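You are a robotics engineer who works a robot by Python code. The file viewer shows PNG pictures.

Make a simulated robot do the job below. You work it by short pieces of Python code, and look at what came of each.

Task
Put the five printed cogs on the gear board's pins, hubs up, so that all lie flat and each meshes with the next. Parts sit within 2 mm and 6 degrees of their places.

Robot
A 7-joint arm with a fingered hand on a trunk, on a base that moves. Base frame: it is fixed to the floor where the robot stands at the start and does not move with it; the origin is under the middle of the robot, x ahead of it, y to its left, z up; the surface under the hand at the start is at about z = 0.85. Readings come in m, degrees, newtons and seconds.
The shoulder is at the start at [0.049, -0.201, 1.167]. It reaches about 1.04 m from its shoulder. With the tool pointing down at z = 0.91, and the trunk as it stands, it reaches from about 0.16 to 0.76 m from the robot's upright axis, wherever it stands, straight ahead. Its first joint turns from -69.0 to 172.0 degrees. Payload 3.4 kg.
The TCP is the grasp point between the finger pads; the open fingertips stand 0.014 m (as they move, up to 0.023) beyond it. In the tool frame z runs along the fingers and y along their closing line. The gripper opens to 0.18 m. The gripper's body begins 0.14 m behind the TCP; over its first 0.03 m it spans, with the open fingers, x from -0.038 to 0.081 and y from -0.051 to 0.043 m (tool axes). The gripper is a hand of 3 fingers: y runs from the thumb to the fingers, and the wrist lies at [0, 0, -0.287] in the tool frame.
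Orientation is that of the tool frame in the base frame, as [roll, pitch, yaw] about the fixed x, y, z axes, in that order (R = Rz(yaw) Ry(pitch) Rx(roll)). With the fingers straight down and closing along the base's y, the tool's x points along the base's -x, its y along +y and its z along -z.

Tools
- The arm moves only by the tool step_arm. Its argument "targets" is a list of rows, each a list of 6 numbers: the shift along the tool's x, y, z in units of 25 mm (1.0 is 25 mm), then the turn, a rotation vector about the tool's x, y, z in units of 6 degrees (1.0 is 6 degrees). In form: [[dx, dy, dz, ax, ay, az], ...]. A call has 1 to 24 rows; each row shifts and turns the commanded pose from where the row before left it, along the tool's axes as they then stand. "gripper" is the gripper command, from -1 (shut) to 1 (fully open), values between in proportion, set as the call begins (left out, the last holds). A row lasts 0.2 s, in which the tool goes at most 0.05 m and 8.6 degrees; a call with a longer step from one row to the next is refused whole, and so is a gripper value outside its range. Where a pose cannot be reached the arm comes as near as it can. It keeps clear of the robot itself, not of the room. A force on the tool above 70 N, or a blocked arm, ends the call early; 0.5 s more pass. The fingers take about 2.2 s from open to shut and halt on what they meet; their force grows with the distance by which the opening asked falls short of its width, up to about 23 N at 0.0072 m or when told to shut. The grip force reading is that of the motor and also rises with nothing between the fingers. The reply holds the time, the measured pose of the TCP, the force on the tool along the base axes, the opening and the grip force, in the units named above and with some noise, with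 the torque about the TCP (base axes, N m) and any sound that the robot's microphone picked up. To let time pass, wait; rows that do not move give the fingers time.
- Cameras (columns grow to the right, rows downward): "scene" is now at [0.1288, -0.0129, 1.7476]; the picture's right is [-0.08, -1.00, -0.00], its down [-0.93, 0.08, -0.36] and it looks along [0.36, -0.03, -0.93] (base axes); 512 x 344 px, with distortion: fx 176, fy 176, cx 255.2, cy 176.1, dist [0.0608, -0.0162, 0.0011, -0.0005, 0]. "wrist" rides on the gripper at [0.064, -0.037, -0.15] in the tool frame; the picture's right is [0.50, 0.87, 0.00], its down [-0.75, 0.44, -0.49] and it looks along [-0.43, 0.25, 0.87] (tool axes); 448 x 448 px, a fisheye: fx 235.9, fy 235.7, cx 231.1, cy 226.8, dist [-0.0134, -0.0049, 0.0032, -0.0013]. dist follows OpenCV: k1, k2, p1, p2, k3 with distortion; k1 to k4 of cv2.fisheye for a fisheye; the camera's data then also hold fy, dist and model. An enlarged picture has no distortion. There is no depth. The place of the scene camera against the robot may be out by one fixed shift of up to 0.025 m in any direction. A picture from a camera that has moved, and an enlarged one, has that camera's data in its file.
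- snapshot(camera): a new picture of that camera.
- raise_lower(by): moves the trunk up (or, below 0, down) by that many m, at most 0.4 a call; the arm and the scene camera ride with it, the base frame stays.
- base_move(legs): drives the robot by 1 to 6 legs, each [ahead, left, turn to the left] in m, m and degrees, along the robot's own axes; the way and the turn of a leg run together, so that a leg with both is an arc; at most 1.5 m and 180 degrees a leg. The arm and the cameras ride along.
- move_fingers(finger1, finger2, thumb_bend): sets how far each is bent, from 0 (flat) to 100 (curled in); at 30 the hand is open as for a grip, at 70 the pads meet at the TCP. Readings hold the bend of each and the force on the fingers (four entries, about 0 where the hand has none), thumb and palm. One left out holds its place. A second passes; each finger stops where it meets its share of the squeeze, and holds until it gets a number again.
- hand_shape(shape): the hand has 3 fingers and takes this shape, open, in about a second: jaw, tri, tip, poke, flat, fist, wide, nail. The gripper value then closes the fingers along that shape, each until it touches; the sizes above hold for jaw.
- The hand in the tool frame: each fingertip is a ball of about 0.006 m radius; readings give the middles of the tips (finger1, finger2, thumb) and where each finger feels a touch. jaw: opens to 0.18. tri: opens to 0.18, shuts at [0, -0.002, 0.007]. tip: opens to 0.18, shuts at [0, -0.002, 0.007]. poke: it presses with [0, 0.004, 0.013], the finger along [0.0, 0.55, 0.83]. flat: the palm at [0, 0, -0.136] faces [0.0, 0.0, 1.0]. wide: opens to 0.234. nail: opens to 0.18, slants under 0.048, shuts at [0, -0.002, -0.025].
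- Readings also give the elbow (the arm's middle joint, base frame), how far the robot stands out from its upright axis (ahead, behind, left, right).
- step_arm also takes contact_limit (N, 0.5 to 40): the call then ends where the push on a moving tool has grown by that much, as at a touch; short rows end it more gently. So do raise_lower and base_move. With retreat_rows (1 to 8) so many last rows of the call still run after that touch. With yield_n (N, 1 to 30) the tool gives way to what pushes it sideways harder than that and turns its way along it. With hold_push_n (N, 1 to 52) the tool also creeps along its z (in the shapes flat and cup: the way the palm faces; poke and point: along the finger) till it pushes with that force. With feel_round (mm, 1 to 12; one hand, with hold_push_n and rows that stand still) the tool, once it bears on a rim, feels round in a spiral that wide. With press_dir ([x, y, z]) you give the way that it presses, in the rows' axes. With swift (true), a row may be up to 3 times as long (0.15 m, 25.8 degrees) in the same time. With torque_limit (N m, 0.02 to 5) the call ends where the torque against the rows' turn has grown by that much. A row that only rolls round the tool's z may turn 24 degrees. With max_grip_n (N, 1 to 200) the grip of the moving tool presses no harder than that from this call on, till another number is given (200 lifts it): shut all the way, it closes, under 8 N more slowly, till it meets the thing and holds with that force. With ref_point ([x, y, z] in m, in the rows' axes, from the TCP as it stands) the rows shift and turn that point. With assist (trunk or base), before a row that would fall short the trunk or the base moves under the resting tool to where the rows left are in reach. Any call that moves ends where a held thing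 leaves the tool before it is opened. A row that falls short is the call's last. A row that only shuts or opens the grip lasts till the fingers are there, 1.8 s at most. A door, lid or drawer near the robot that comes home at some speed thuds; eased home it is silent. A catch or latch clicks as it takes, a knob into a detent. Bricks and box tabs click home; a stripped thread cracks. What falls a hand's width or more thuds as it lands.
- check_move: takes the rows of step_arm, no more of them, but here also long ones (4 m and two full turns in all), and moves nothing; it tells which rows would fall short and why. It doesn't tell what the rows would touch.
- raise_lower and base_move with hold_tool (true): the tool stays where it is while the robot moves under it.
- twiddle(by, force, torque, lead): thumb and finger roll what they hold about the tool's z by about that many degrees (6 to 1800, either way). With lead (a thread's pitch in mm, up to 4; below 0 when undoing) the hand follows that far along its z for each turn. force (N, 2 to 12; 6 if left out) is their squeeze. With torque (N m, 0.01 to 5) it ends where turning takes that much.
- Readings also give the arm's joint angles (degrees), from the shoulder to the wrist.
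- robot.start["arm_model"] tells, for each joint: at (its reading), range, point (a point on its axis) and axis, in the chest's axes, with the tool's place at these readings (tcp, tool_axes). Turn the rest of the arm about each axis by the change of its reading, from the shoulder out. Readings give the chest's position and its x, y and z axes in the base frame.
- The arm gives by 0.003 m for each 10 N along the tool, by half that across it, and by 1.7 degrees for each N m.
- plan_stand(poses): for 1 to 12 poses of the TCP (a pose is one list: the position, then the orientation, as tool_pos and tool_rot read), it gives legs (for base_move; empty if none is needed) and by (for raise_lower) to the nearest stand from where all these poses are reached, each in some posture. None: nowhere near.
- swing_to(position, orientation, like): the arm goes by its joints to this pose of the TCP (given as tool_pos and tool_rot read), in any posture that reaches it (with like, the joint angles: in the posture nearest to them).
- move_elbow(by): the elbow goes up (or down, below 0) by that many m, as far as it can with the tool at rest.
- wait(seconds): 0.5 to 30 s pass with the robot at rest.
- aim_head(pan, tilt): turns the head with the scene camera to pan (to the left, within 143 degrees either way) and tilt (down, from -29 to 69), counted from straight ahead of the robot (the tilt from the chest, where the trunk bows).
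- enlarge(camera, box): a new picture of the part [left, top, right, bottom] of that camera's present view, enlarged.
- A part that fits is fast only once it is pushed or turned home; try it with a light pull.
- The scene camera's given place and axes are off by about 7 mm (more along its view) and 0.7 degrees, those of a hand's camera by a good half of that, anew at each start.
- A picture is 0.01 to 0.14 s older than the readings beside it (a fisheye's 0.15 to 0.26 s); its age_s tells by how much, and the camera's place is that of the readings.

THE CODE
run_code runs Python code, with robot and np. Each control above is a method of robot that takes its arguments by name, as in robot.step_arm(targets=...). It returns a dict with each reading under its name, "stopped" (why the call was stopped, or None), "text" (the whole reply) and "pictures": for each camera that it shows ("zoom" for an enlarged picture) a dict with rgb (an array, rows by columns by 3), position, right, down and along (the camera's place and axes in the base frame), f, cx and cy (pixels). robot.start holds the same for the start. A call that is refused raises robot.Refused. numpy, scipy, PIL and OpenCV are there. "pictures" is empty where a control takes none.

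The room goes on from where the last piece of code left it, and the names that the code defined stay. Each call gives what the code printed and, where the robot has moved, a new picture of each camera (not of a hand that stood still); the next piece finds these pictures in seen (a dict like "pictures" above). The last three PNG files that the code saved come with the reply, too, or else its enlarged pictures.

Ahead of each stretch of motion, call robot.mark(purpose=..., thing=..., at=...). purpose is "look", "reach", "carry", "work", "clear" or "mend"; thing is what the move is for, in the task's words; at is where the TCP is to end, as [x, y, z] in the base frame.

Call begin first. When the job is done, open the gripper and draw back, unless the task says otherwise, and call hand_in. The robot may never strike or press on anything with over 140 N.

Request:
begin()

```text
The code runs in /workdir/runs/start0.
time_s: 0.0
tool_pos: [0.4969, -0.167, 1.1182]
tool_rot: [180.0, 0.0, -179.9]
wrist_force: [-1.2, 0.3, -0.1]
torque: [0.02, 0.0, -0.02]
opening: 0.18
grasp_force: 0.1
shape: jaw
bend: [30.0, 30.0, 30.0]
finger forces: [0.0, 0.0, 0.2, 0.1, 0.0, 0.0]
fingertips: [[0.0831, 0.0482, 0.0068], [-0.0828, 0.0484, 0.0064], [-0.0002, -0.0962, 0.0069]]
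joint angles: [110.1, 43.2, -73.7, 93.6, -76.8, 115.3, 144.8]
elbow: [0.3402, -0.4433, 1.251]
trunk travel left (down, up): [-0.275, 0.267]
robot x, y, heading: [-0.0025, -0.0, -0.1]
stands out: [0.607, 0.256, 0.238, 0.528]
chest position: [0.0328, -0.0053, 1.1684]
chest axes: [[0.9951, 0.0004, -0.0993], [0.0, 1.0, 0.0042], [0.0993, -0.0042, 0.9951]]
head pan, tilt: [-4.6, 68.8]
at 0 s; pictures: scene, wrist
```

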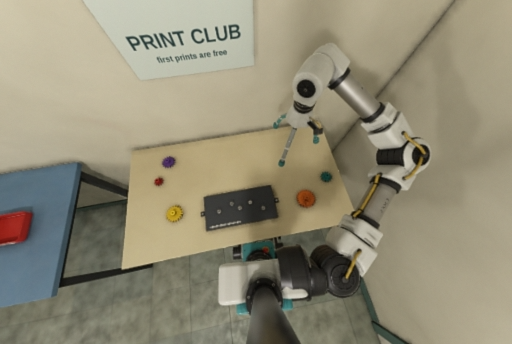

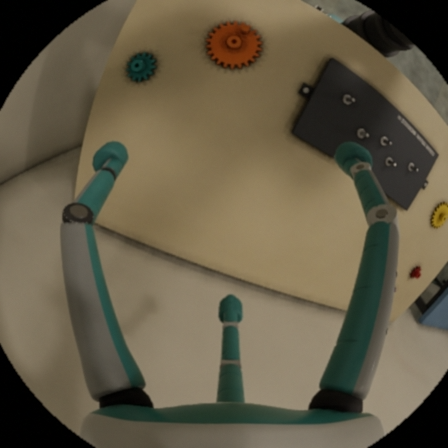

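```python
print({k:(v if k!='pictures' else None) for k,v in robot.start.items() if k!='text'})
for c,p in robot.start['pictures'].items():
    print(c,{k:v for k,v in p.items() if k!='rgb'})
from PIL import Image
def save(p,name): Image.fromarray(p['rgb']).save(name)
z1=robot.enlarge(camera='scene',box=[195,170,285,240]); print(z1['text'])
z2=robot.enlarge(camera='scene',box=[135,145,215,230])
z3=robot.enlarge(camera='scene',box=[280,155,350,220])
for z in (z1,z2,z3):
    print({k:(v if k!='rgb' else v.shape) for k,v in z['pictures']['zoom'].items()})
```

```text
{'stopped': None, 'time_s': 0.0, 'tool_pos': [0.4969, -0.167, 1.1182], 'tool_rot': [180.0, 0.0, -179.9], 'wrist_force': [-1.2, 0.3, -0.1], 'torque': [0.02, 0.0, -0.02], 'opening': 0.18, 'grasp_force': 0.1, 'shape': 'jaw', 'bend': [30.0, 30.0, 30.0], 'finger forces': [0.0, 0.0, 0.2, 0.1, 0.0, 0.0], 'fingertips': [[0.0831, 0.0482, 0.0068], [-0.0828, 0.0484, 0.0064], [-0.0002, -0.0962, 0.0069]], 'joint angles': [110.1, 43.2, -73.7, 93.6, -76.8, 115.3, 144.8], 'elbow': [0.3402, -0.4433, 1.251], 'trunk travel left (down, up)': [-0.275, 0.267], 'robot x, y, heading': [-0.0025, -0.0, -0.1], 'stands out': [0.607, 0.256, 0.238, 0.528], 'chest position': [0.0328, -0.0053, 1.1684], 'chest axes': [[0.9951, 0.0004, -0.0993], [0.0, 1.0, 0.0042], [0.0993, -0.0042, 0.9951]], 'head pan, tilt': [-4.6, 68.8], 'pictures': None, 'arm_model': {'at': [110.1, 43.22, -73.67, 93.58, -76.81, 115.26, 144.81], 'range': [[-66.0, 170.0], [-23.0, 147.0], [-147.0, 147.0], [2.0, 144.0], [-164.0, 164.0], [-115.0, 115.0], [-172.0, 172.0]], 'point': [[0.0158, -0.1211, 0.0008], [0.0157, -0.1961, 0.0011], [0.0946, -0.275, 0.0307], [0.2953, -0.4368, 0.1152], [0.3723, -0.3729, 0.1781], [0.4332, -0.1553, 0.2862], [0.4388, -0.1557, 0.2315]], 'axis': [[-0.0004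, -1.0, 0.0042], [0.347, -0.0041, -0.9378], [0.6832, -0.684, 0.2558], [-0.5137, -0.2011, 0.8341], [0.4755, 0.7425, 0.4719], [-0.8126, 0.5762, -0.0879], [0.1021, -0.0079, -0.9947]], 'slides': [False, False, False, False, False, False, False], 'tcp': [0.4625, -0.1576, 0.0005], 'tool_axes': [[-0.9948, -0.0001, -0.1021], [0.0007, 1.0, -0.0079], [0.1021, -0.0079, -0.9947]]}}
scene {'position': array([ 0.1288, -0.0129,  1.7476]), 'right': array([-0.0807, -0.9967, -0.0039]), 'down': array([-0.9303,  0.0767, -0.3588]), 'along': array([ 0.3579, -0.0253, -0.9334]), 'f': 176.0, 'cx': 255.2, 'cy': 176.1, 'fy': 176.0, 'dist': array([ 0.0608, -0.0162,  0.0011, -0.0005,  0.    ]), 'model': 'radial', 'age_s': 0.025}
wrist {'position': array([ 0.4332, -0.2022,  1.2685]), 'right': array([-4.994e-01,  8.664e-01, -2.000e-04]), 'down': array([0.7544, 0.435 , 0.4915]), 'along': array([ 0.426 ,  0.2454, -0.8708]), 'f': 235.9, 'cx': 231.1, 'cy': 226.8, 'fy': 235.7, 'dist': array([-0.0134, -0.0049,  0.0032, -0.0013]), 'model': 'fisheye', 'age_s': 0.217}
4.98 times; it has an f, cx and cy of its own
{'position': array([ 0.1288, -0.0129,  1.7476]), 'right': array([-0.0807, -0.9967, -0.0039]), 'down': array([-0.9303,  0.0767, -0.3588]), 'along': array([ 0.3579, -0.0253, -0.9334]), 'f': 876.2, 'cx': 330.5, 'cy': 30.3, 'age_s': 0.025, 'rgb': (346, 512, 3)}
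{'position': array([ 0.1288, -0.0129,  1.7476]), 'right': array([-0.0807, -0.9967, -0.0039]), 'down': array([-0.9303,  0.0767, -0.3588]), 'along': array([ 0.3579, -0.0253, -0.9334]), 'f': 721.3, 'cx': 577.7, 'cy': 126.7, 'age_s': 0.025, 'rgb': (346, 512, 3)}
{'position': array([ 0.1288, -0.0129,  1.7476]), 'right': array([-0.0807, -0.9967, -0.0039]), 'down': array([-0.9303,  0.0767, -0.3588]), 'along': array([ 0.3579, -0.0253, -0.9334]), 'f': 939.6, 'cx': -59.2, 'cy': 112.5, 'age_s': 0.025, 'rgb': (346, 512, 3)}
at 0 s; pictures: 002_zoom.png, 003_zoom.png, 004_zoom.png
```

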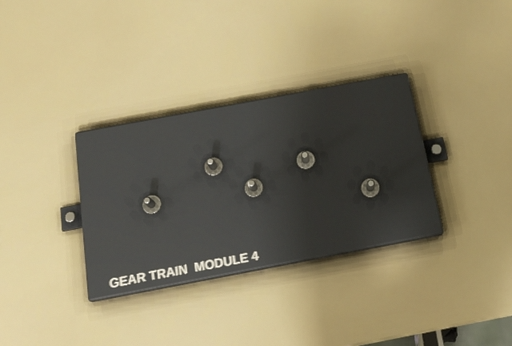

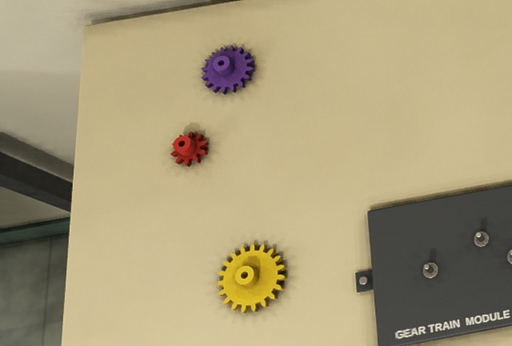

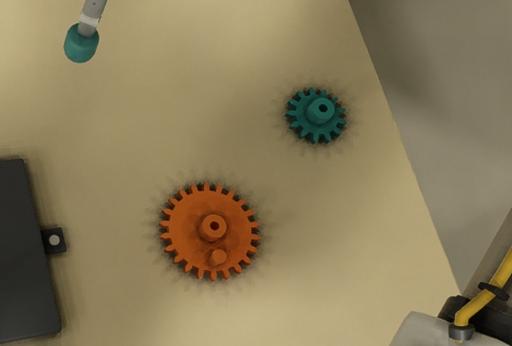

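```python
import cv2
S={}
def zoom(cam,box):
    return robot.enlarge(camera=cam,box=box)['pictures']['zoom']
cent={'purple':(169,162),'red':(159,181),'yellow':(175,213),'orange':(306,199),'teal':(326,177)}
tiles=[]
for k,(u,v) in cent.items():
    p=zoom('scene',[u-18,v-13,u+18,v+13]); S[k]=p
    print(k,p['f'],p['cx'],p['cy'],p['rgb'].shape)
    tiles.append(p['rgb'])
p=zoom('scene',[210,190,275,225]);S['board']=p;print(p['f'],p['cx'],p['cy'],p['rgb'].shape)
tiles.append(p['rgb'])
print([t.shape for t in tiles])
Image.fromarray(np.vstack([np.hstack(tiles[:3]),np.hstack(tiles[3:])])).save('a.png')
```

```text
purple 2359.0 1393.2 360.4 (346, 512, 3)
red 2373.7 1529.2 108.0 (346, 512, 3)
yellow 2351.8 1310.2 -312.8 (346, 512, 3)
orange 2344.6 -415.8 -130.1 (346, 512, 3)
teal 2351.8 -680.2 161.0 (346, 512, 3)
1392.0 355.7 -74.2 (346, 512, 3)
[(346, 512, 3), (346, 512, 3), (346, 512, 3), (346, 512, 3), (346, 512, 3), (346, 512, 3)]
at 0 s; pictures: a.png
```

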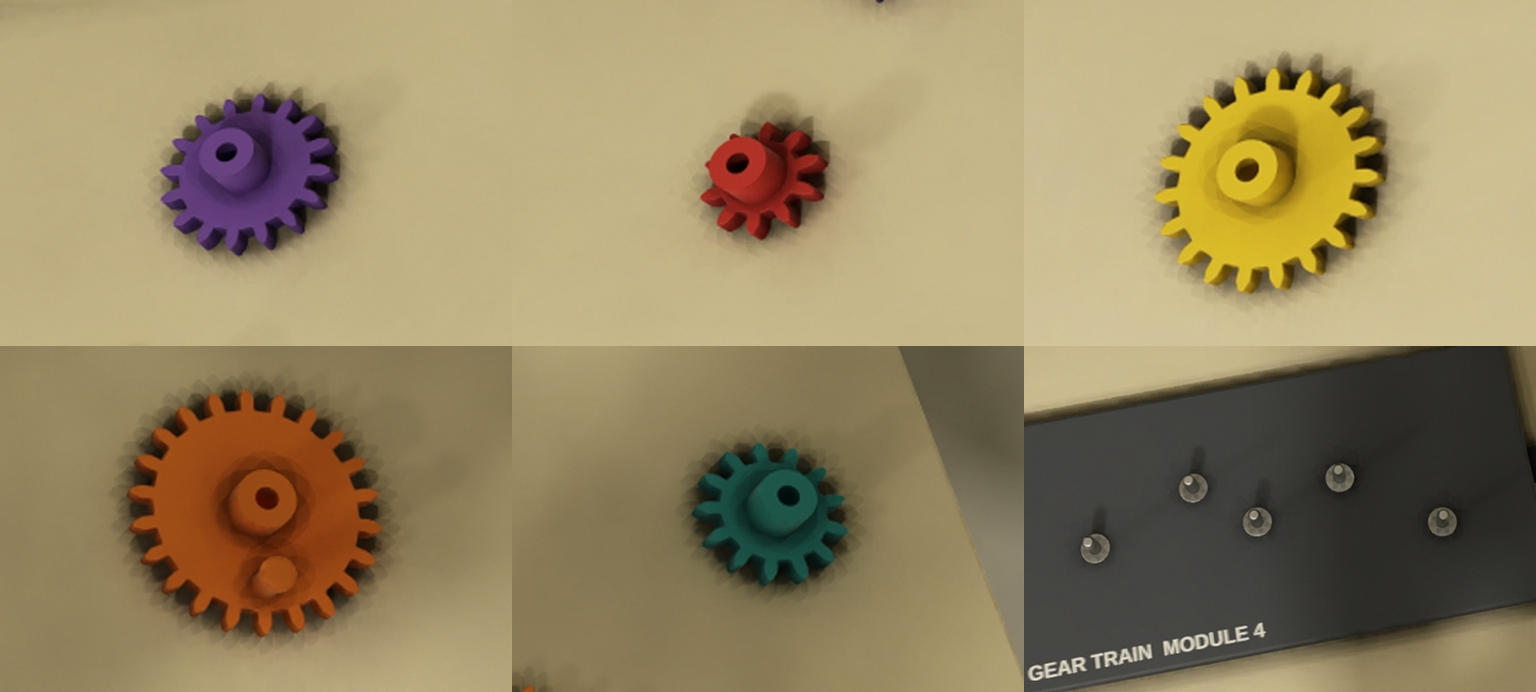

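```python
W={}
for k,box in {'orange':[195,10,275,85],'teal':[110,38,175,98],'board':[325,75,435,190],'yellow':[410,190,448,240],'red':[395,255,435,295]}.items():
    W[k]=zoom('wrist',box)
    print(k,{a:(b if a!='rgb' else b.shape) for a,b in W[k].items()})
t=[W[k]['rgb'] for k in W]
t.append(np.zeros_like(t[0]))
Image.fromarray(np.vstack([np.hstack(t[:3]),np.hstack(t[3:])])).save('a.png')
```

```text
orange {'position': array([ 0.4332, -0.2022,  1.2685]), 'right': array([-4.994e-01,  8.664e-01, -2.000e-04]), 'down': array([0.7544, 0.435 , 0.4915]), 'along': array([ 0.426 ,  0.2454, -0.8708]), 'f': 652.8, 'cx': 207.2, 'cy': 899.1, 'age_s': 0.217, 'rgb': (448, 448, 3)}
teal {'position': array([ 0.4332, -0.2022,  1.2685]), 'right': array([-4.994e-01,  8.664e-01, -2.000e-04]), 'down': array([0.7544, 0.435 , 0.4915]), 'along': array([ 0.426 ,  0.2454, -0.8708]), 'f': 756.1, 'cx': 622.0, 'cy': 921.1, 'age_s': 0.217, 'rgb': (448, 448, 3)}
board {'position': array([ 0.4332, -0.2022,  1.2685]), 'right': array([-4.994e-01,  8.664e-01, -2.000e-04]), 'down': array([0.7544, 0.435 , 0.4915]), 'along': array([ 0.426 ,  0.2454, -0.8708]), 'f': 388.9, 'cx': -165.7, 'cy': 484.8, 'age_s': 0.217, 'rgb': (448, 448, 3)}
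yellow {'position': array([ 0.4332, -0.2022,  1.2685]), 'right': array([-4.994e-01,  8.664e-01, -2.000e-04]), 'down': array([0.7544, 0.435 , 0.4915]), 'along': array([ 0.426 ,  0.2454, -0.8708]), 'f': 1101.9, 'cx': -1059.9, 'cy': 306.6, 'age_s': 0.217, 'rgb': (448, 448, 3)}
red {'position': array([ 0.4332, -0.2022,  1.2685]), 'right': array([-4.994e-01,  8.664e-01, -2.000e-04]), 'down': array([0.7544, 0.435 , 0.4915]), 'along': array([ 0.426 ,  0.2454, -0.8708]), 'f': 1097.4, 'cx': -931.2, 'cy': -87.0, 'age_s': 0.217, 'rgb': (448, 448, 3)}
at 0 s; pictures: a.png
```

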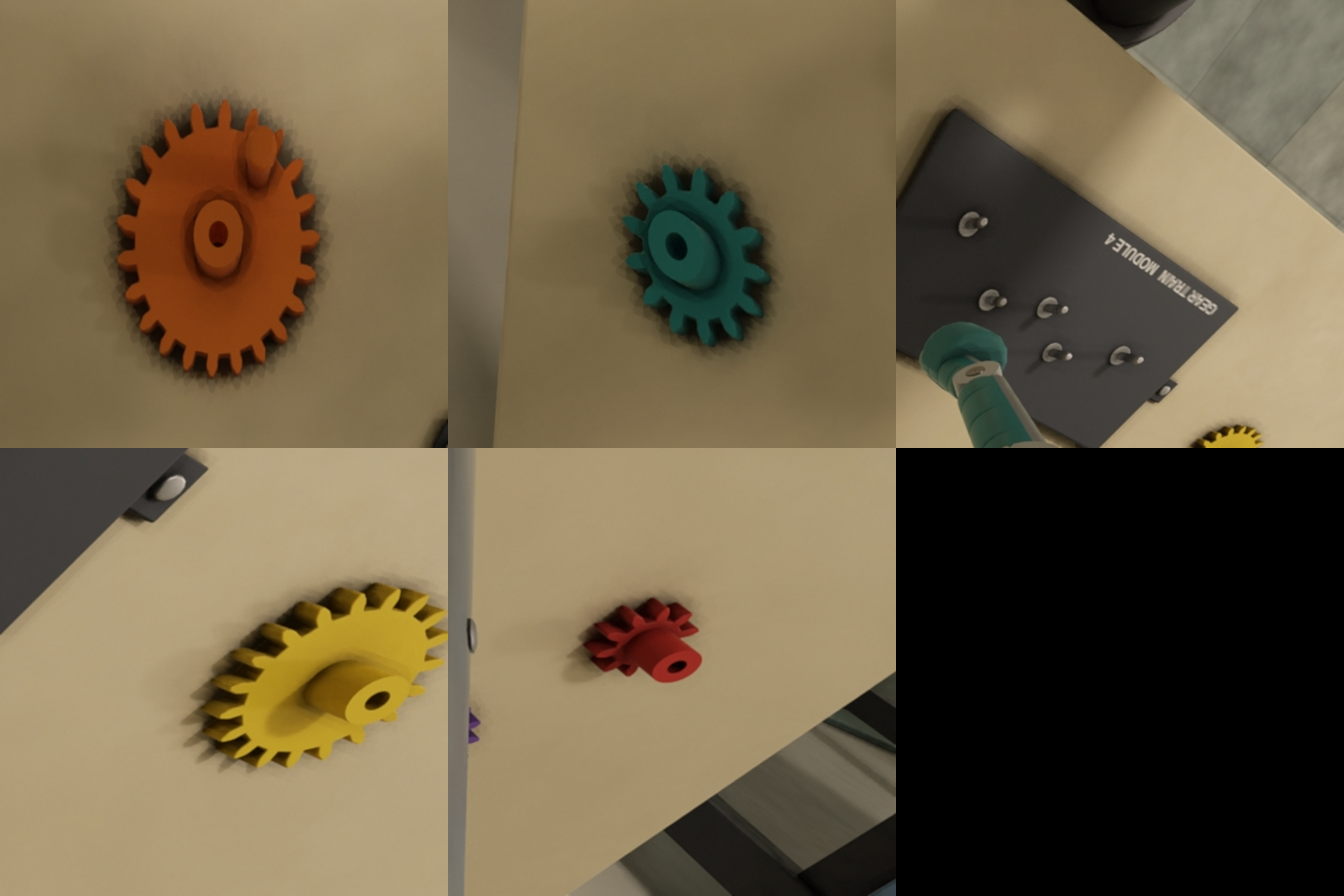

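```python
def ray(p,u,v):
    if p.get('model')=='fisheye':
        K=np.array([[p['f'],0,p['cx']],[0,p['fy'],p['cy']],[0,0,1]])
        x,y=cv2.fisheye.undistortPoints(np.array([[[u,v]]],float),K,np.array(p['dist'],float))[0,0]
    elif p.get('model')=='radial':
        K=np.array([[p['f'],0,p['cx']],[0,p['fy'],p['cy']],[0,0,1]])
        x,y=cv2.undistortPoints(np.array([[[u,v]]],float),K,np.array(p['dist'],float))[0,0]
    else:
        x=(u-p['cx'])/p['f'];y=(v-p['cy'])/p['f']
    d=x*p['right']+y*p['down']+p['along']
    return np.array(p['position']),d/np.linalg.norm(d)
def onz(p,u,v,z):
    o,d=ray(p,u,v);return o+d*(z-o[2])/d[2]
def proj(p,X):
    X=np.atleast_2d(X)-p['position']
    c=np.stack([X@p['right'],X@p['down'],X@p['along']],-1)
    if p.get('model')=='fisheye':
        r=np.hypot(c[:,0],c[:,1]);th=np.arctan2(r,c[:,2]);k=p['dist']
        td=th*(1+k[0]*th**2+k[1]*th**4+k[2]*th**6+k[3]*th**8)
        return np.stack([p['f']*td*c[:,0]/r+p['cx'],p['fy']*td*c[:,1]/r+p['cy']],-1)
    if p.get('model')=='radial':
        K=np.array([[p['f'],0,p['cx']],[0,p['fy'],p['cy']],[0,0,1]])
        return cv2.projectPoints(c,np.zeros(3),np.zeros(3),K,np.array(p['dist'],float))[0][:,0]
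    return np.stack([p['f']*c[:,0]/c[:,2]+p['cx'],p['f']*c[:,1]/c[:,2]+p['cy']],-1)
def tri(rs):
    A=np.zeros((3,3));b=np.zeros(3)
    for o,d in rs:
        M=np.eye(3)-np.outer(d,d);A+=M;b+=M@o
    X=np.linalg.solve(A,b)
    return X,[round(float(np.linalg.norm(np.cross(X-o,d)))*1000,2) for o,d in rs]
np.set_printoptions(precision=4,suppress=True,linewidth=150)
hs={'purple':(226,152),'red':(225,163),'yellow':(222,169),'orange':(266,151),'teal':(276,149)}
hw={'orange':(218,234),'teal':(228,246),'yellow':(377,252),'red':(229,218)}
for k in hw: print(k,tri([ray(S[k],*hs[k]),ray(W[k],*hw[k])]))
ws=[(71,202),(169,142),(233,176),(316,131),(418,176)]
ts=[(63,196),(164,135),(230,169),(314,124),(419,169)]
ww=[(227,355),(159,353),(153,307),(95,300),(76,224)]
tw=[(243,360),(172,356),(167,310),(106,301),(87,222)]
for i in range(5):
    print(i,tri([ray(S['board'],*ws[i]),ray(W['board'],*ww[i])]),tri([ray(S['board'],*ts[i]),ray(W['board'],*tw[i])]))
def ortho(p,c,z,half=0.06,n=480):
    # view from above: up=+x, left=+y
    g=np.linspace(half,-half,n)
    X,Y=np.meshgrid(c[0]+g,c[1]+g,indexing='ij')
    uv=proj(p,np.stack([X.ravel(),Y.ravel(),np.full(X.size,z)],-1)).reshape(n,n,2).astype(np.float32)
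    return cv2.remap(p['rgb'],uv[...,0],uv[...,1],cv2.INTER_CUBIC)
t=[]
for k in hs:
    c=onz(S[k],*hs[k],0.885);print(k,c)
    t.append(ortho(S[k],c,0.86))
t.append(np.zeros_like(t[0]))
Image.fromarray(np.vstack([np.hstack(t[:3]),np.hstack(t[3:])])).save('a.png')
P=np.array([onz(S['board'],*w,0.86) for w in ws]);print(P,np.linalg.norm(np.diff(P,axis=0),axis=1))
```

```text
orange (array([ 0.3295, -0.2676,  0.8865]), [15.09, 15.09])
teal (array([ 0.4368, -0.4003,  0.8706]), [15.95, 15.95])
yellow (array([0.3129, 0.3823, 0.8773]), [7.48, 7.48])
red (array([0.4859, 0.474 , 0.8785]), [4.76, 4.76])
0 (array([0.3014, 0.1608, 0.8756]), [9.08, 9.08]) (array([0.3022, 0.1623, 0.8924]), [8.91, 8.91])
1 (array([0.3338, 0.0983, 0.8799]), [9.58, 9.58]) (array([0.334 , 0.0987, 0.8961]), [8.72, 8.72])
2 (array([0.3092, 0.06  , 0.8779]), [9.97, 9.97]) (array([0.3101, 0.0601, 0.896 ]), [9.94, 9.94])
3 (array([0.3326, 0.0064, 0.8828]), [10.38, 10.38]) (array([0.3328, 0.0066, 0.8991]), [9.66, 9.66])
4 (array([ 0.2995, -0.0528,  0.8812]), [12.1, 12.1]) (array([ 0.3002, -0.0531,  0.8987]), [11.69, 11.69])
purple [0.589  0.4291 0.885 ]
red [0.4783 0.4683 0.885 ]
yellow [0.3044 0.3747 0.885 ]
orange [ 0.3255 -0.2829  0.885 ]
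teal [ 0.4337 -0.4112  0.885 ]
[[ 0.2966  0.1584  0.86  ]
 [ 0.3301  0.0951  0.86  ]
 [ 0.3048  0.055   0.86  ]
 [ 0.3296  0.0001  0.86  ]
 [ 0.2952 -0.0628  0.86  ]] [0.0716 0.0474 0.0603 0.0717]
at 0 s; pictures: a.png
```

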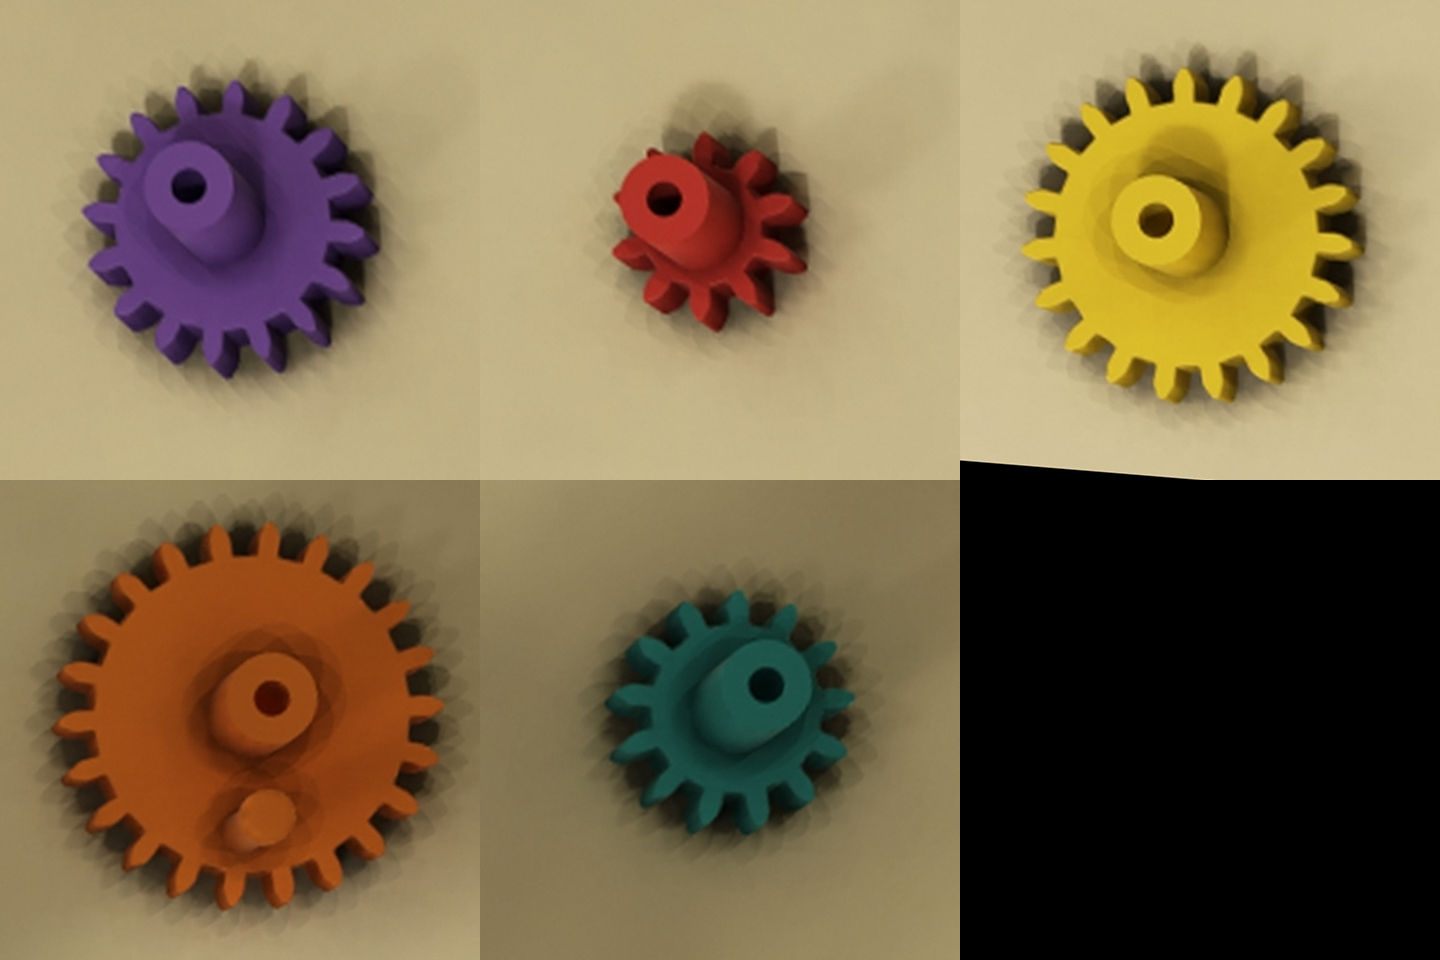

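```python
t=[]
for box in ([85,130,135,200],[205,285,255,345],[325,130,375,190],[335,85,365,115],[352,122,398,152],[380,150,425,180]):
    p=zoom('wrist',box);t.append(p['rgb'])
Image.fromarray(np.vstack([np.hstack(t[:3]),np.hstack(t[3:])])).save('a.png')
p=zoom('scene',[40,150,400,344]);Image.fromarray(p['rgb']).resize((1280,865),Image.BICUBIC).save('b.png')
sc=robot.start['pictures']['scene']
for uv in [(122,269),(131,150),(355,222),(322,122),(240,244)]: print(uv,onz(sc,*uv,0.85))
G0={k:onz(S[k],*hs[k],0.885) for k in hs}
for yaw in (180,-150,150,-120,120,-90):
    poses=[[*G0[k][:2],z,180,0,yaw] for k in G0 for z in (0.875,)]+[[*P[i][:2],z,180,0,yaw] for i in (0,4) for z in (0.89,0.97)]+[[*G0['purple'][:2],0.97,180,0,yaw]]
    r=robot.plan_stand(poses=[[float(x) for x in q] for q in poses]);print(yaw,r['text'])
```

```text
(122, 269) [0.0845 0.5832 0.85  ]
(131, 150) [0.6889 0.6496 0.85  ]
(355, 222) [ 0.1949 -0.5021  0.85  ]
(322, 122) [ 0.7922 -0.4721  0.85  ]
(240, 244) [0.1368 0.0619 0.85  ]
180 legs: [[0.0, 0.3, 0.0]]
by: -0.1
-150 legs: [[0.0, 0.3, 0.0]]
by: -0.1
150 legs: [[0.0, 0.3, 0.0]]
by: 0.0
-120 legs: [[0.0, 0.3, 0.0]]
by: -0.1
120 legs: [[0.0, 0.3, 0.0]]
by: -0.1
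-90 legs: [[0.0, 0.3, 0.0]]
by: -0.1
at 0 s; pictures: scene, wrist, a.png, b.png
```

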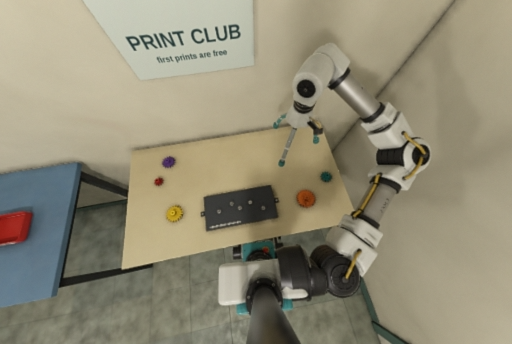

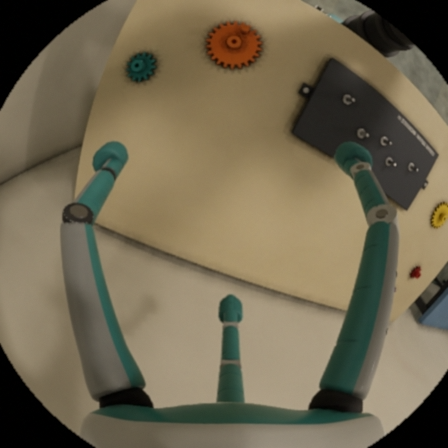

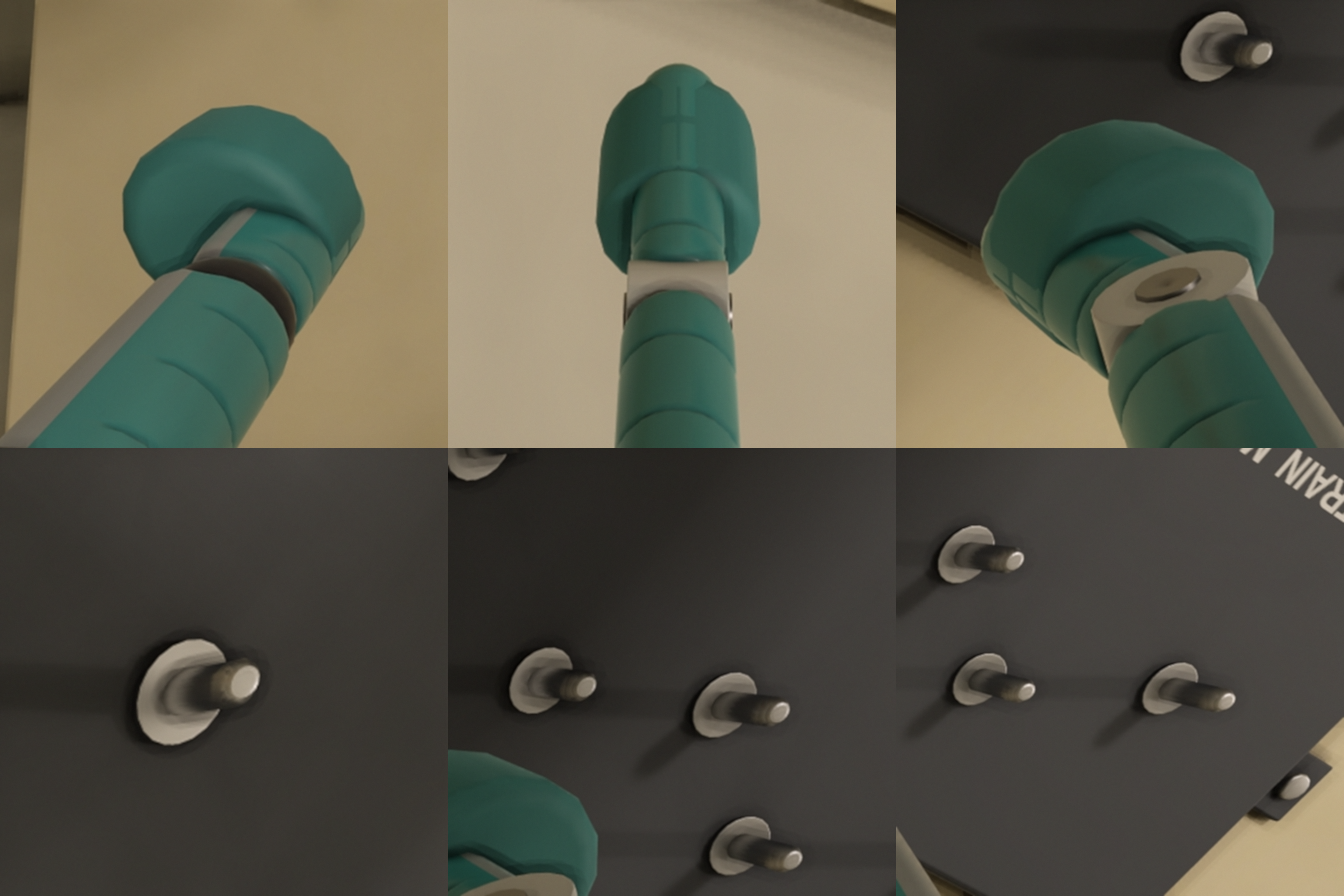

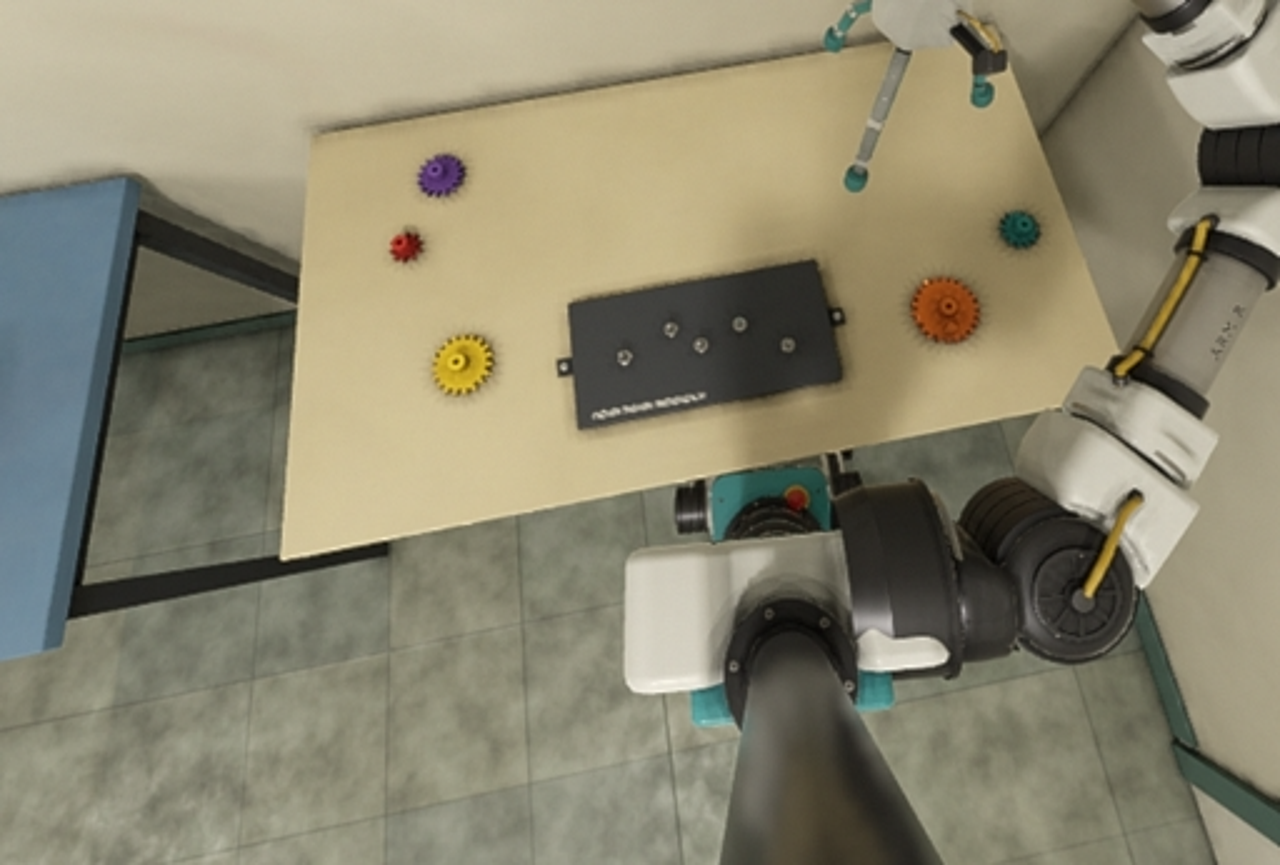

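```python
from scipy.optimize import least_squares
from scipy.spatial.transform import Rotation as Rot
def corr(p,dt,dr):
    q=dict(p);R=Rot.from_rotvec(dr).as_matrix()
    q['position']=p['position']+dt
    for a in ('right','down','along'): q[a]=R@p[a]
    return q
def res(x):
    r=[*(x[0:3]/0.013),*(x[3:6]/np.radians(.5)),*(x[6:9]/0.003),*(x[9:12]/np.radians(.3))]
    zh,zw,zt=x[12:15];g=x[15:23].reshape(4,2);pp=x[23:33].reshape(5,2)
    for j,k in enumerate(hw):
        X=[*g[j],zh]
        r+=list((proj(corr(S[k],x[0:3],x[3:6]),X)[0]-hs[k])/1.5)+list((proj(corr(W[k],x[6:9],x[9:12]),X)[0]-hw[k])/1.5)
    for i in range(5):
        for z,a,b in ((zw,ws,ww),(zt,ts,tw)):
            X=[*pp[i],z]
            r+=list((proj(corr(S['board'],x[0:3],x[3:6]),X)[0]-a[i])/1.)+list((proj(corr(W['board'],x[6:9],x[9:12]),X)[0]-b[i])/1.)
    r+=list((np.linalg.norm(np.diff(pp,axis=0),axis=1)-np.array([.070,.046,.058,.070])-0.0005)/0.0007)
    return np.array(r)
x0=np.r_[np.zeros(12),.88,.865,.885,np.array([G0[k][:2] for k in hw]).ravel(),P[:,:2].ravel()]
s=least_squares(res,x0,x_scale=0.001);x=s.x
print(s.cost,x[:3],np.degrees(x[3:6]),x[6:9],np.degrees(x[9:12]),x[12:15]);print(x[15:].reshape(-1,2))
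sc0=x[:6].copy();G1={k:onz(corr(S[k],x[:3],x[3:6]),*hs[k],x[12]) for k in hs};print(G1);P1=x[23:33].reshape(5,2)
print(np.linalg.norm(np.diff(P1,axis=0),axis=1))
for uv in [(122,269),(131,150),(355,222),(322,122),(240,244)]: print(uv,onz(corr(sc,x[:3],x[3:6]),*uv,0.85))
for uv in [(233,250),(236,313),(291,308)]: print(uv,onz(corr(sc,x[:3],x[3:6]),*uv,0.15))
p=zoom('scene',[205,225,305,325]);Image.fromarray(p['rgb']).resize((1024,692),Image.BICUBIC).save('b.png')
p=zoom('wrist',[300,0,448,100]);Image.fromarray(p['rgb']).resize((896,896),Image.BICUBIC).save('a.png')
```

```text
7.771336222764268 [ 0.0052  0.018  -0.0171] [ 0.5362 -0.1664 -0.2688] [-0.0003 -0.001   0.0009] [ 0.0231 -0.0128  0.157 ] [0.8703 0.8612 0.8795]
[[ 0.331  -0.2565]
 [ 0.4375 -0.3842]
 [ 0.3143  0.4006]
 [ 0.4896  0.4945]
 [ 0.3024  0.1813]
 [ 0.3349  0.1187]
 [ 0.3101  0.079 ]
 [ 0.3336  0.0253]
 [ 0.2999 -0.0365]]
{'purple': array([0.6005, 0.4547, 0.8703]), 'red': array([0.4896, 0.4945, 0.8703]), 'yellow': array([0.3144, 0.4008, 0.8703]), 'orange': array([ 0.331 , -0.2564,  0.8703]), 'teal': array([ 0.4378, -0.3842,  0.8703])}
[0.0706 0.0467 0.0586 0.0704]
(122, 269) [0.0956 0.6019 0.85  ]
(131, 150) [0.694  0.6665 0.85  ]
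(355, 222) [ 0.1989 -0.4645  0.85  ]
(322, 122) [ 0.7836 -0.4389  0.85  ]
(240, 244) [0.1448 0.0867 0.85  ]
(233, 250) [0.1134 0.2112 0.15  ]
(236, 313) [-0.3     0.2028  0.15  ]
(291, 308) [-0.3032 -0.1979  0.15  ]
at 0 s; pictures: b.png, a.png
```

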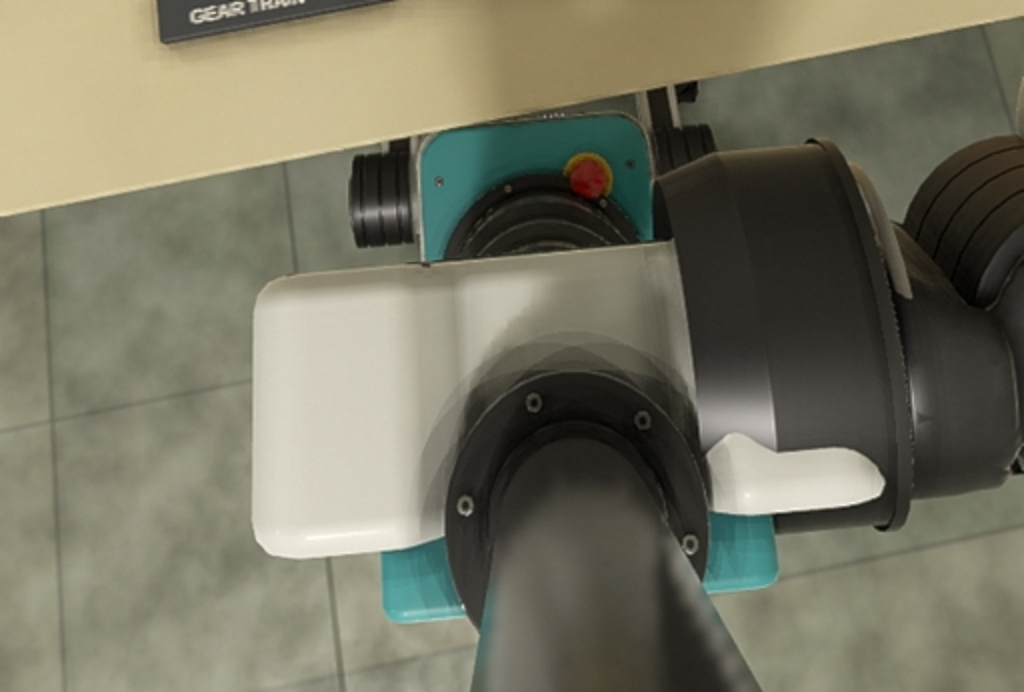

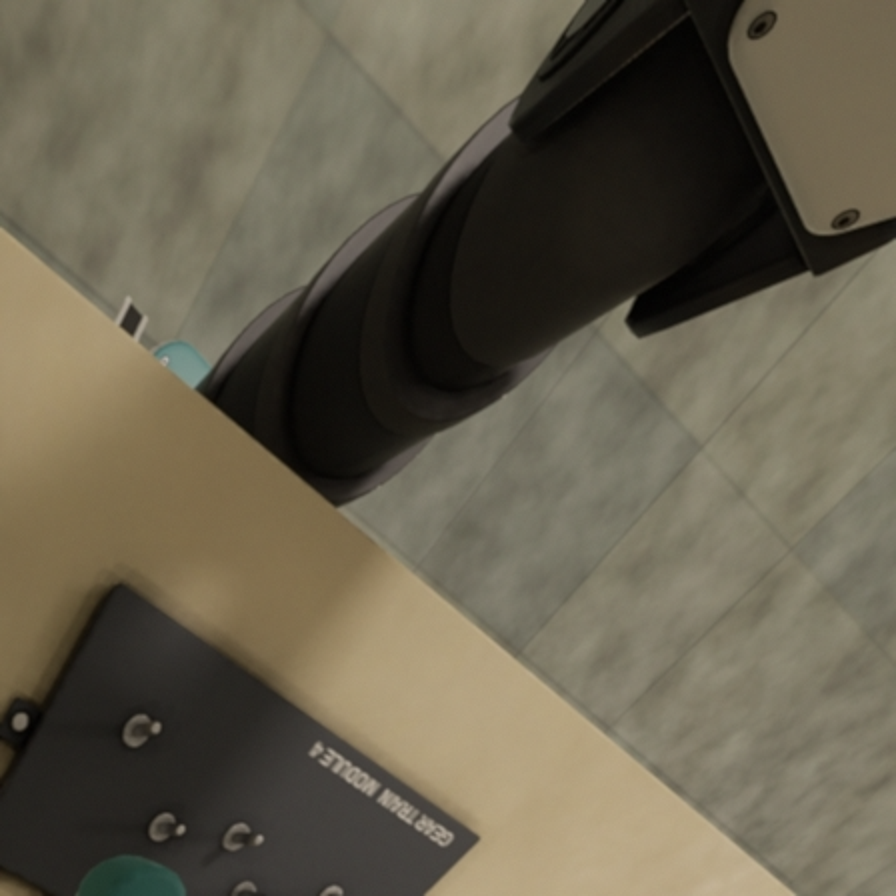

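```python
AM=robot.start['arm_model']
def fk(q):
    T=np.eye(4);pts=[]
    for i in range(7):
        a=np.array(AM['axis'][i]);a=a/np.linalg.norm(a);p=np.array(AM['point'][i])
        pts.append(T[:3,:3]@p+T[:3,3])
        R=Rot.from_rotvec(a*np.radians(q[i]-AM['at'][i])).as_matrix()
        M=np.eye(4);M[:3,:3]=R;M[:3,3]=p-R@p;T=T@M
    return T[:3,:3]@np.array(AM['tcp'])+T[:3,3],T[:3,:3]@np.array(AM['tool_axes']).T,pts
def RT(yaw): return Rot.from_euler('xyz',[180,0,yaw],degrees=True).as_matrix()
rg=np.array(AM['range']);CP=np.array(robot.start['chest position']);CA=np.array(robot.start['chest axes']).T
print(CA@fk(AM['at'])[0]+CP,CA@fk(AM['at'])[1])
def ik(pos,yaw,base,q0):
    Rb=Rot.from_euler('z',base[2],degrees=True).as_matrix()
    cp=Rb@CP+[base[0],base[1],0];ca=Rb@CA
    def f(q):
        p,R,pts=fk(q)
        return np.r_[(ca@p+cp-pos)*1000,Rot.from_matrix(ca@R@RT(yaw).T).as_rotvec()*300,0.3*((q-rg.mean(1))/(rg[:,1]-rg[:,0])*2)**3]
    s=least_squares(f,np.clip(q0,rg[:,0]+.1,rg[:,1]-.1),bounds=(rg[:,0],rg[:,1]))
    return s.x,np.linalg.norm(s.fun[:6]),ca@fk(s.x)[2][3]+cp
base=(-0.03,0.23,5.5)
for yaw in (180,210,150):
    print('yaw',yaw)
    for n,pos in [(k,[*G1[k][:2],.87]) for k in G1]+[(i,[*P1[i],z]) for i in (0,2,4) for z in (.885,.97)]:
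        q,e,el=ik(np.array(pos),yaw,base,np.array(AM['at']));print(n,np.round(q),round(e,2),el)
```

```text
[ 0.4931 -0.1627  1.1223] [[-1.0001 -0.0001  0.0028]
 [-0.0001  1.     -0.0037]
 [-0.0028 -0.0037 -1.    ]]
yaw 180
purple [ 97.  -8. -98.  37. -83.  87. 141.] 0.0 [0.4035 0.1576 1.1745]
red [ 102.   -7. -102.   59.  -78.   82.  160.] 0.0 [0.4043 0.1506 1.2007]
yellow [ 138.   -8. -133.  106.  -45.   42.  172.] 0.0 [0.3222 0.1416 1.405 ]
orange [ 38. 116. -54. 112. -76.  65.  96.] 0.0 [ 0.011  -0.3279  1.2987]
teal [  3. 110. -27.  78. -63.  67.  74.] 0.0 [ 0.1068 -0.3284  1.2806]
0 [ 145.   22. -144.  132.  -66.   42.  172.] 0.0 [ 0.3045 -0.0705  1.4258]
0 [ 142.   37. -125.  130.  -63.   66.  172.] 0.0 [ 0.2939 -0.151   1.3889]
2 [104.  63. -98. 136. -88.  87. 168.] 0.0 [ 0.268  -0.2748  1.1915]
2 [ 122.   63. -103.  134.  -74.   90.  165.] 0.0 [ 0.2551 -0.2737  1.251 ]
4 [ 72.  88. -65. 137. -90.  92. 144.] 0.0 [ 0.1181 -0.3435  1.1626]
4 [100.  86. -77. 134. -78. 102. 145.] 0.0 [ 0.1302 -0.3406  1.1784]
yaw 210
purple [ 97.  -8. -97.  37. -83.  87. 111.] 0.0 [0.4035 0.1574 1.1735]
red [ 100.   -7. -100.   59.  -80.   83.  131.] 0.0 [0.4053 0.1495 1.1929]
yellow [ 111.    4. -107.  103.  -78.   72.  160.] 0.0 [0.4098 0.0732 1.2624]
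orange [ 39. 115. -55. 112. -76.  66.  67.] 0.0 [ 0.0095 -0.3293  1.2946]
teal [  3. 109. -27.  78. -63.  68.  44.] 0.0 [ 0.1061 -0.3291  1.279 ]
0 [ 109.   41. -103.  131.  -85.   80.  154.] 0.0 [ 0.3619 -0.1657  1.2305]
0 [ 123.   42. -104.  130.  -71.   81.  150.] 0.0 [ 0.3359 -0.1717  1.3004]
2 [103.  63. -98. 136. -88.  87. 138.] 0.0 [ 0.268  -0.2749  1.1895]
2 [118.  63. -99. 134. -75.  91. 136.] 0.0 [ 0.2585 -0.2739  1.2408]
4 [ 71.  88. -65. 137. -90.  92. 114.] 0.0 [ 0.1181 -0.3435  1.1626]
4 [ 99.  86. -76. 134. -78. 102. 115.] 0.0 [ 0.1303 -0.3405  1.1779]
yaw 150
purple [  98.   -8. -100.   37.  -81.   86.  171.] 0.0 [0.4033 0.1578 1.1776]
red [ 126.  -20. -147.   66.  -22.   57.  172.] 0.35 [0.34   0.2136 1.3268]
yellow [ 152.  -20. -145.  113.   -8.   30.  172.] 0.0 [0.2382 0.2029 1.4506]
orange [ 33. 118. -52. 112. -73.  62. 125.] 0.0 [ 0.0174 -0.322   1.3149]
teal [  1. 111. -27.  78. -60.  66. 103.] 0.0 [ 0.1106 -0.3249  1.2891]
0 [ 143.   27. -147.  123.  -50.   49.  172.] 74.44 [ 0.3079 -0.1017  1.4071]
0 [ 159.   24. -147.  127.  -40.   53.  172.] 46.66 [ 0.2351 -0.0888  1.4753]
2 [ 144.   59. -147.  129.  -72.   65.  172.] 57.28 [ 0.2307 -0.2689  1.3085]
2 [ 157.   54. -147.  129.  -60.   71.  172.] 42.77 [ 0.2029 -0.2534  1.3649]
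4 [ 153.   88. -147.  136.  -88.   89.  172.] 4.81 [ 0.112  -0.3447  1.1761]
4 [ 167.   85. -147.  134.  -76.   96.  172.] 4.82 [ 0.1164 -0.3416  1.2084]
at 0 s; pictures: none, as the robot has not moved
```

```python
def Rm(rot): return Rot.from_euler('xyz',rot,degrees=True).as_matrix()
def rows_from(p,R,poses):
    rows=[];p=np.array(p,float)
    for p2,R2 in poses:
        d=R.T@(np.array(p2)-p)/0.025
        a=np.degrees(Rot.from_matrix(R.T@R2).as_rotvec())/6
        rows.append([float(v) for v in (*d,*a)]);p=np.array(p2,float);R=R2
    return rows
last=robot.start
def sim(base,seq):
    Rb=Rot.from_euler('z',-base[2],degrees=True).as_matrix()
    poses=[(Rb@(np.array(p)-[base[0],base[1],0]),RT(y-base[2])) for p,y in seq]
    return robot.check_move(targets=rows_from(last['tool_pos'],Rm(last['tool_rot']),poses))['text']
def vis(xy,y,z): return [([*xy[:2],.96],y),([*xy[:2],z],y),([*xy[:2],.96],y)]
for base in [(-0.03,0.23,5.5),(-0.03,0.25,5.5),(-0.03,0.25,0)]:
    print(base)
    print(sim(base,vis(G1['purple'],210,.865)+vis(P1[4],210,.885)+vis(G1['yellow'],215,.865)+vis(P1[3],215,.885)+vis(G1['red'],250,.865)+vis(P1[2],264,.885)))
    print(sim(base,vis(P1[2],264,.885)+vis(G1['teal'],210,.865)+vis(P1[1],210,.885)+vis(G1['orange'],268,.865)+vis(P1[0],268,.885)))
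```

```text
(-0.03, 0.23, 5.5)
every row is in reach
fingertips at the last pose, as now bent (base frame): [[0.259, -0.253, 0.955], [0.293, -0.091, 0.955], [0.417, -0.201, 0.955]]
every row is in reach
fingertips at the last pose, as now bent (base frame): [[0.267, -0.155, 0.955], [0.289, 0.01, 0.955], [0.42, -0.092, 0.955]]
(-0.03, 0.25, 5.5)
every row is in reach
fingertips at the last pose, as now bent (base frame): [[0.257, -0.273, 0.955], [0.291, -0.111, 0.955], [0.415, -0.221, 0.955]]
every row is in reach
fingertips at the last pose, as now bent (base frame): [[0.265, -0.175, 0.955], [0.287, -0.01, 0.955], [0.418, -0.112, 0.955]]
(-0.03, 0.25, 0)
every row is in reach
fingertips at the last pose, as now bent (base frame): [[0.283, -0.247, 0.955], [0.3, -0.082, 0.955], [0.435, -0.18, 0.955]]
every row is in reach
fingertips at the last pose, as now bent (base frame): [[0.28, -0.149, 0.955], [0.287, 0.017, 0.955], [0.427, -0.071, 0.955]]
at 0 s; pictures: scene, wrist
```

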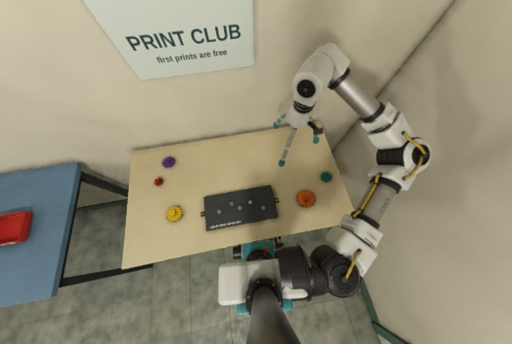

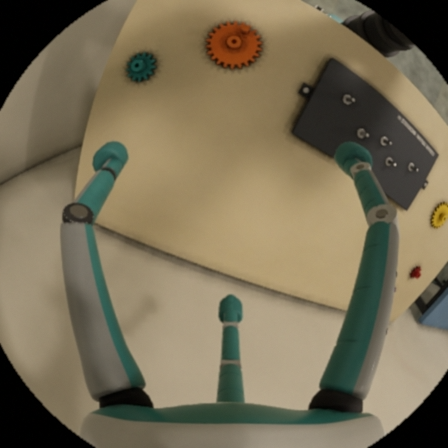

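```python
robot.mark(purpose='reach',thing='purple cog',at=[0.48,0.12,1.118])
last=robot.base_move(legs=[[-0.02,0.24,5.5]])
print(last['text'])
```

```text
time_s: 2.4
tool_pos: [0.4805, 0.1217, 1.1195]
tool_rot: [179.9, -0.1, -174.3]
wrist_force: [0.0, 0.6, 0.0]
torque: [-0.01, 0.01, 0.02]
opening: 0.18
grasp_force: 0.0
shape: jaw
bend: [30.0, 30.0, 30.0]
finger forces: [0.1, 0.0, 0.0, 0.0, 0.1, 0.0]
fingertips: [[0.0831, 0.0482, 0.0068], [-0.0828, 0.0484, 0.0064], [-0.0002, -0.0962, 0.0069]]
joint angles: [110.1, 43.2, -73.7, 93.5, -76.8, 115.3, 144.8]
elbow: [0.3505, -0.1658, 1.2544]
trunk travel left (down, up): [-0.275, 0.267]
robot x, y, heading: [-0.0325, 0.24, 5.7]
stands out: [0.608, 0.273, 0.257, 0.528]
chest position: [0.002, 0.2359, 1.1682]
chest axes: [[0.9901, 0.0992, -0.0993], [-0.0993, 0.9951, 0.0039], [0.0992, 0.006, 0.9951]]
head pan, tilt: [-4.6, 68.8]
at 2 s; pictures: scene, wrist
```

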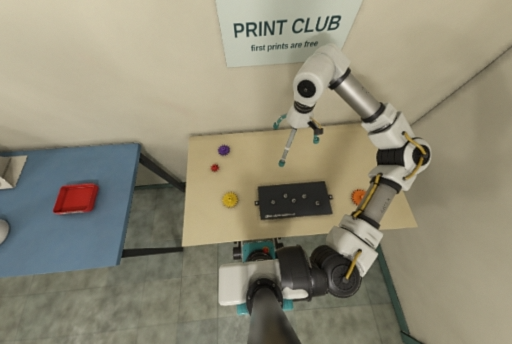

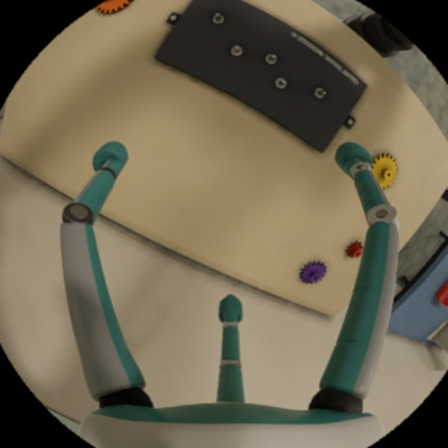

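```python
from scipy.ndimage import map_coordinates,gaussian_filter
from PIL import ImageDraw
cal={'scene':sc0.copy(),'wrist':np.zeros(6)}
EST={**{k:np.array([*G1[k][:2],.872]) for k in G1},**{f'w{i}':np.array([*P1[i],.861]) for i in range(5)},**{f't{i}':np.array([*P1[i],.880]) for i in range(5)}}
def cc(p,cam,c=None):
    # corrected camera; the correction lives in the camera's own axes
    c=cal[cam] if c is None else c
    A=np.stack([p['right'],p['down'],p['along']],1)
    U,_,Vt=np.linalg.svd(A);A=U@Vt
    q=dict(p);q['position']=p['position']+A@c[:3];B=A@Rot.from_rotvec(c[3:6]).as_matrix()
    q['right'],q['down'],q['along']=B.T
    return q
A0=np.stack([sc['right'],sc['down'],sc['along']],1)
cal['scene']=np.r_[A0.T@sc0[:3],A0.T@sc0[3:]]
def zoom_at(cam,full,X,r):
    q=cc(full,cam);a=np.linspace(0,2*np.pi,16)
    uv=proj(q,np.array(X)+np.stack([r*np.cos(a),r*np.sin(a),0*a],1))
    H,Wd=full['rgb'].shape[:2];c=proj(q,X)[0]
    if not(4<c[0]<Wd-4 and 4<c[1]<H-4): return None
    lo=np.maximum(np.floor(uv.min(0)),0);hi=np.minimum(np.ceil(uv.max(0)),[Wd,H])
    return zoom(cam,[int(lo[0]),int(lo[1]),int(hi[0]),int(hi[1])])
VIEWS={}
def capture(name,cam,items):
    r=robot.snapshot(camera=cam);full=r['pictures'][cam]
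    v={'cam':cam,'full':full,'z':{},'read':last}
    for k in items:
        X=EST['w'+k[1]]+[0,0,.009] if k[0]=='p' and len(k)==2 else EST[k]-[0,0,.012]
        z=zoom_at(cam,full,X,0.022 if len(k)==2 else RO[k]+0.016)
        if z is not None: v['z'][k]=z
    VIEWS[name]=v;return v
NT={'red':10,'teal':13,'purple':16,'yellow':19,'orange':22};RO={k:(n+2)*.002 for k,n in NT.items()}
def sheet(t,name='a.png',cols=5,sz=300):
    t=[cv2.resize(np.ascontiguousarray(x),(sz,sz),interpolation=cv2.INTER_AREA) for x in t]
    while len(t)%cols: t.append(np.zeros_like(t[0]))
    Image.fromarray(np.vstack([np.hstack(t[i:i+cols]) for i in range(0,len(t),cols)])).save(name)
PINS=[f'p{i}' for i in range(5)]
v=capture('w1','wrist',PINS+['purple','red','yellow']);v2=capture('s1','scene',PINS+['purple','red','yellow'])
t=[]
for vv in (v,v2):
    for k,z in vv['z'].items():
        X=EST['w'+k[1]] if len(k)==2 else EST[k]
        t.append(ortho(cc(z,vv['cam']),X,X[2],0.02 if len(k)==2 else .05,300))
sheet(t,cols=4)
print(v['full']['position'],seen['wrist']['position'],last['pictures'].keys())
print(robot.snapshot(camera='wrist')['text'])
```

```text
[0.4194 0.0782 1.2695] [0.4194 0.0782 1.2695] dict_keys([])
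taken
at 2 s; pictures: a.png
```

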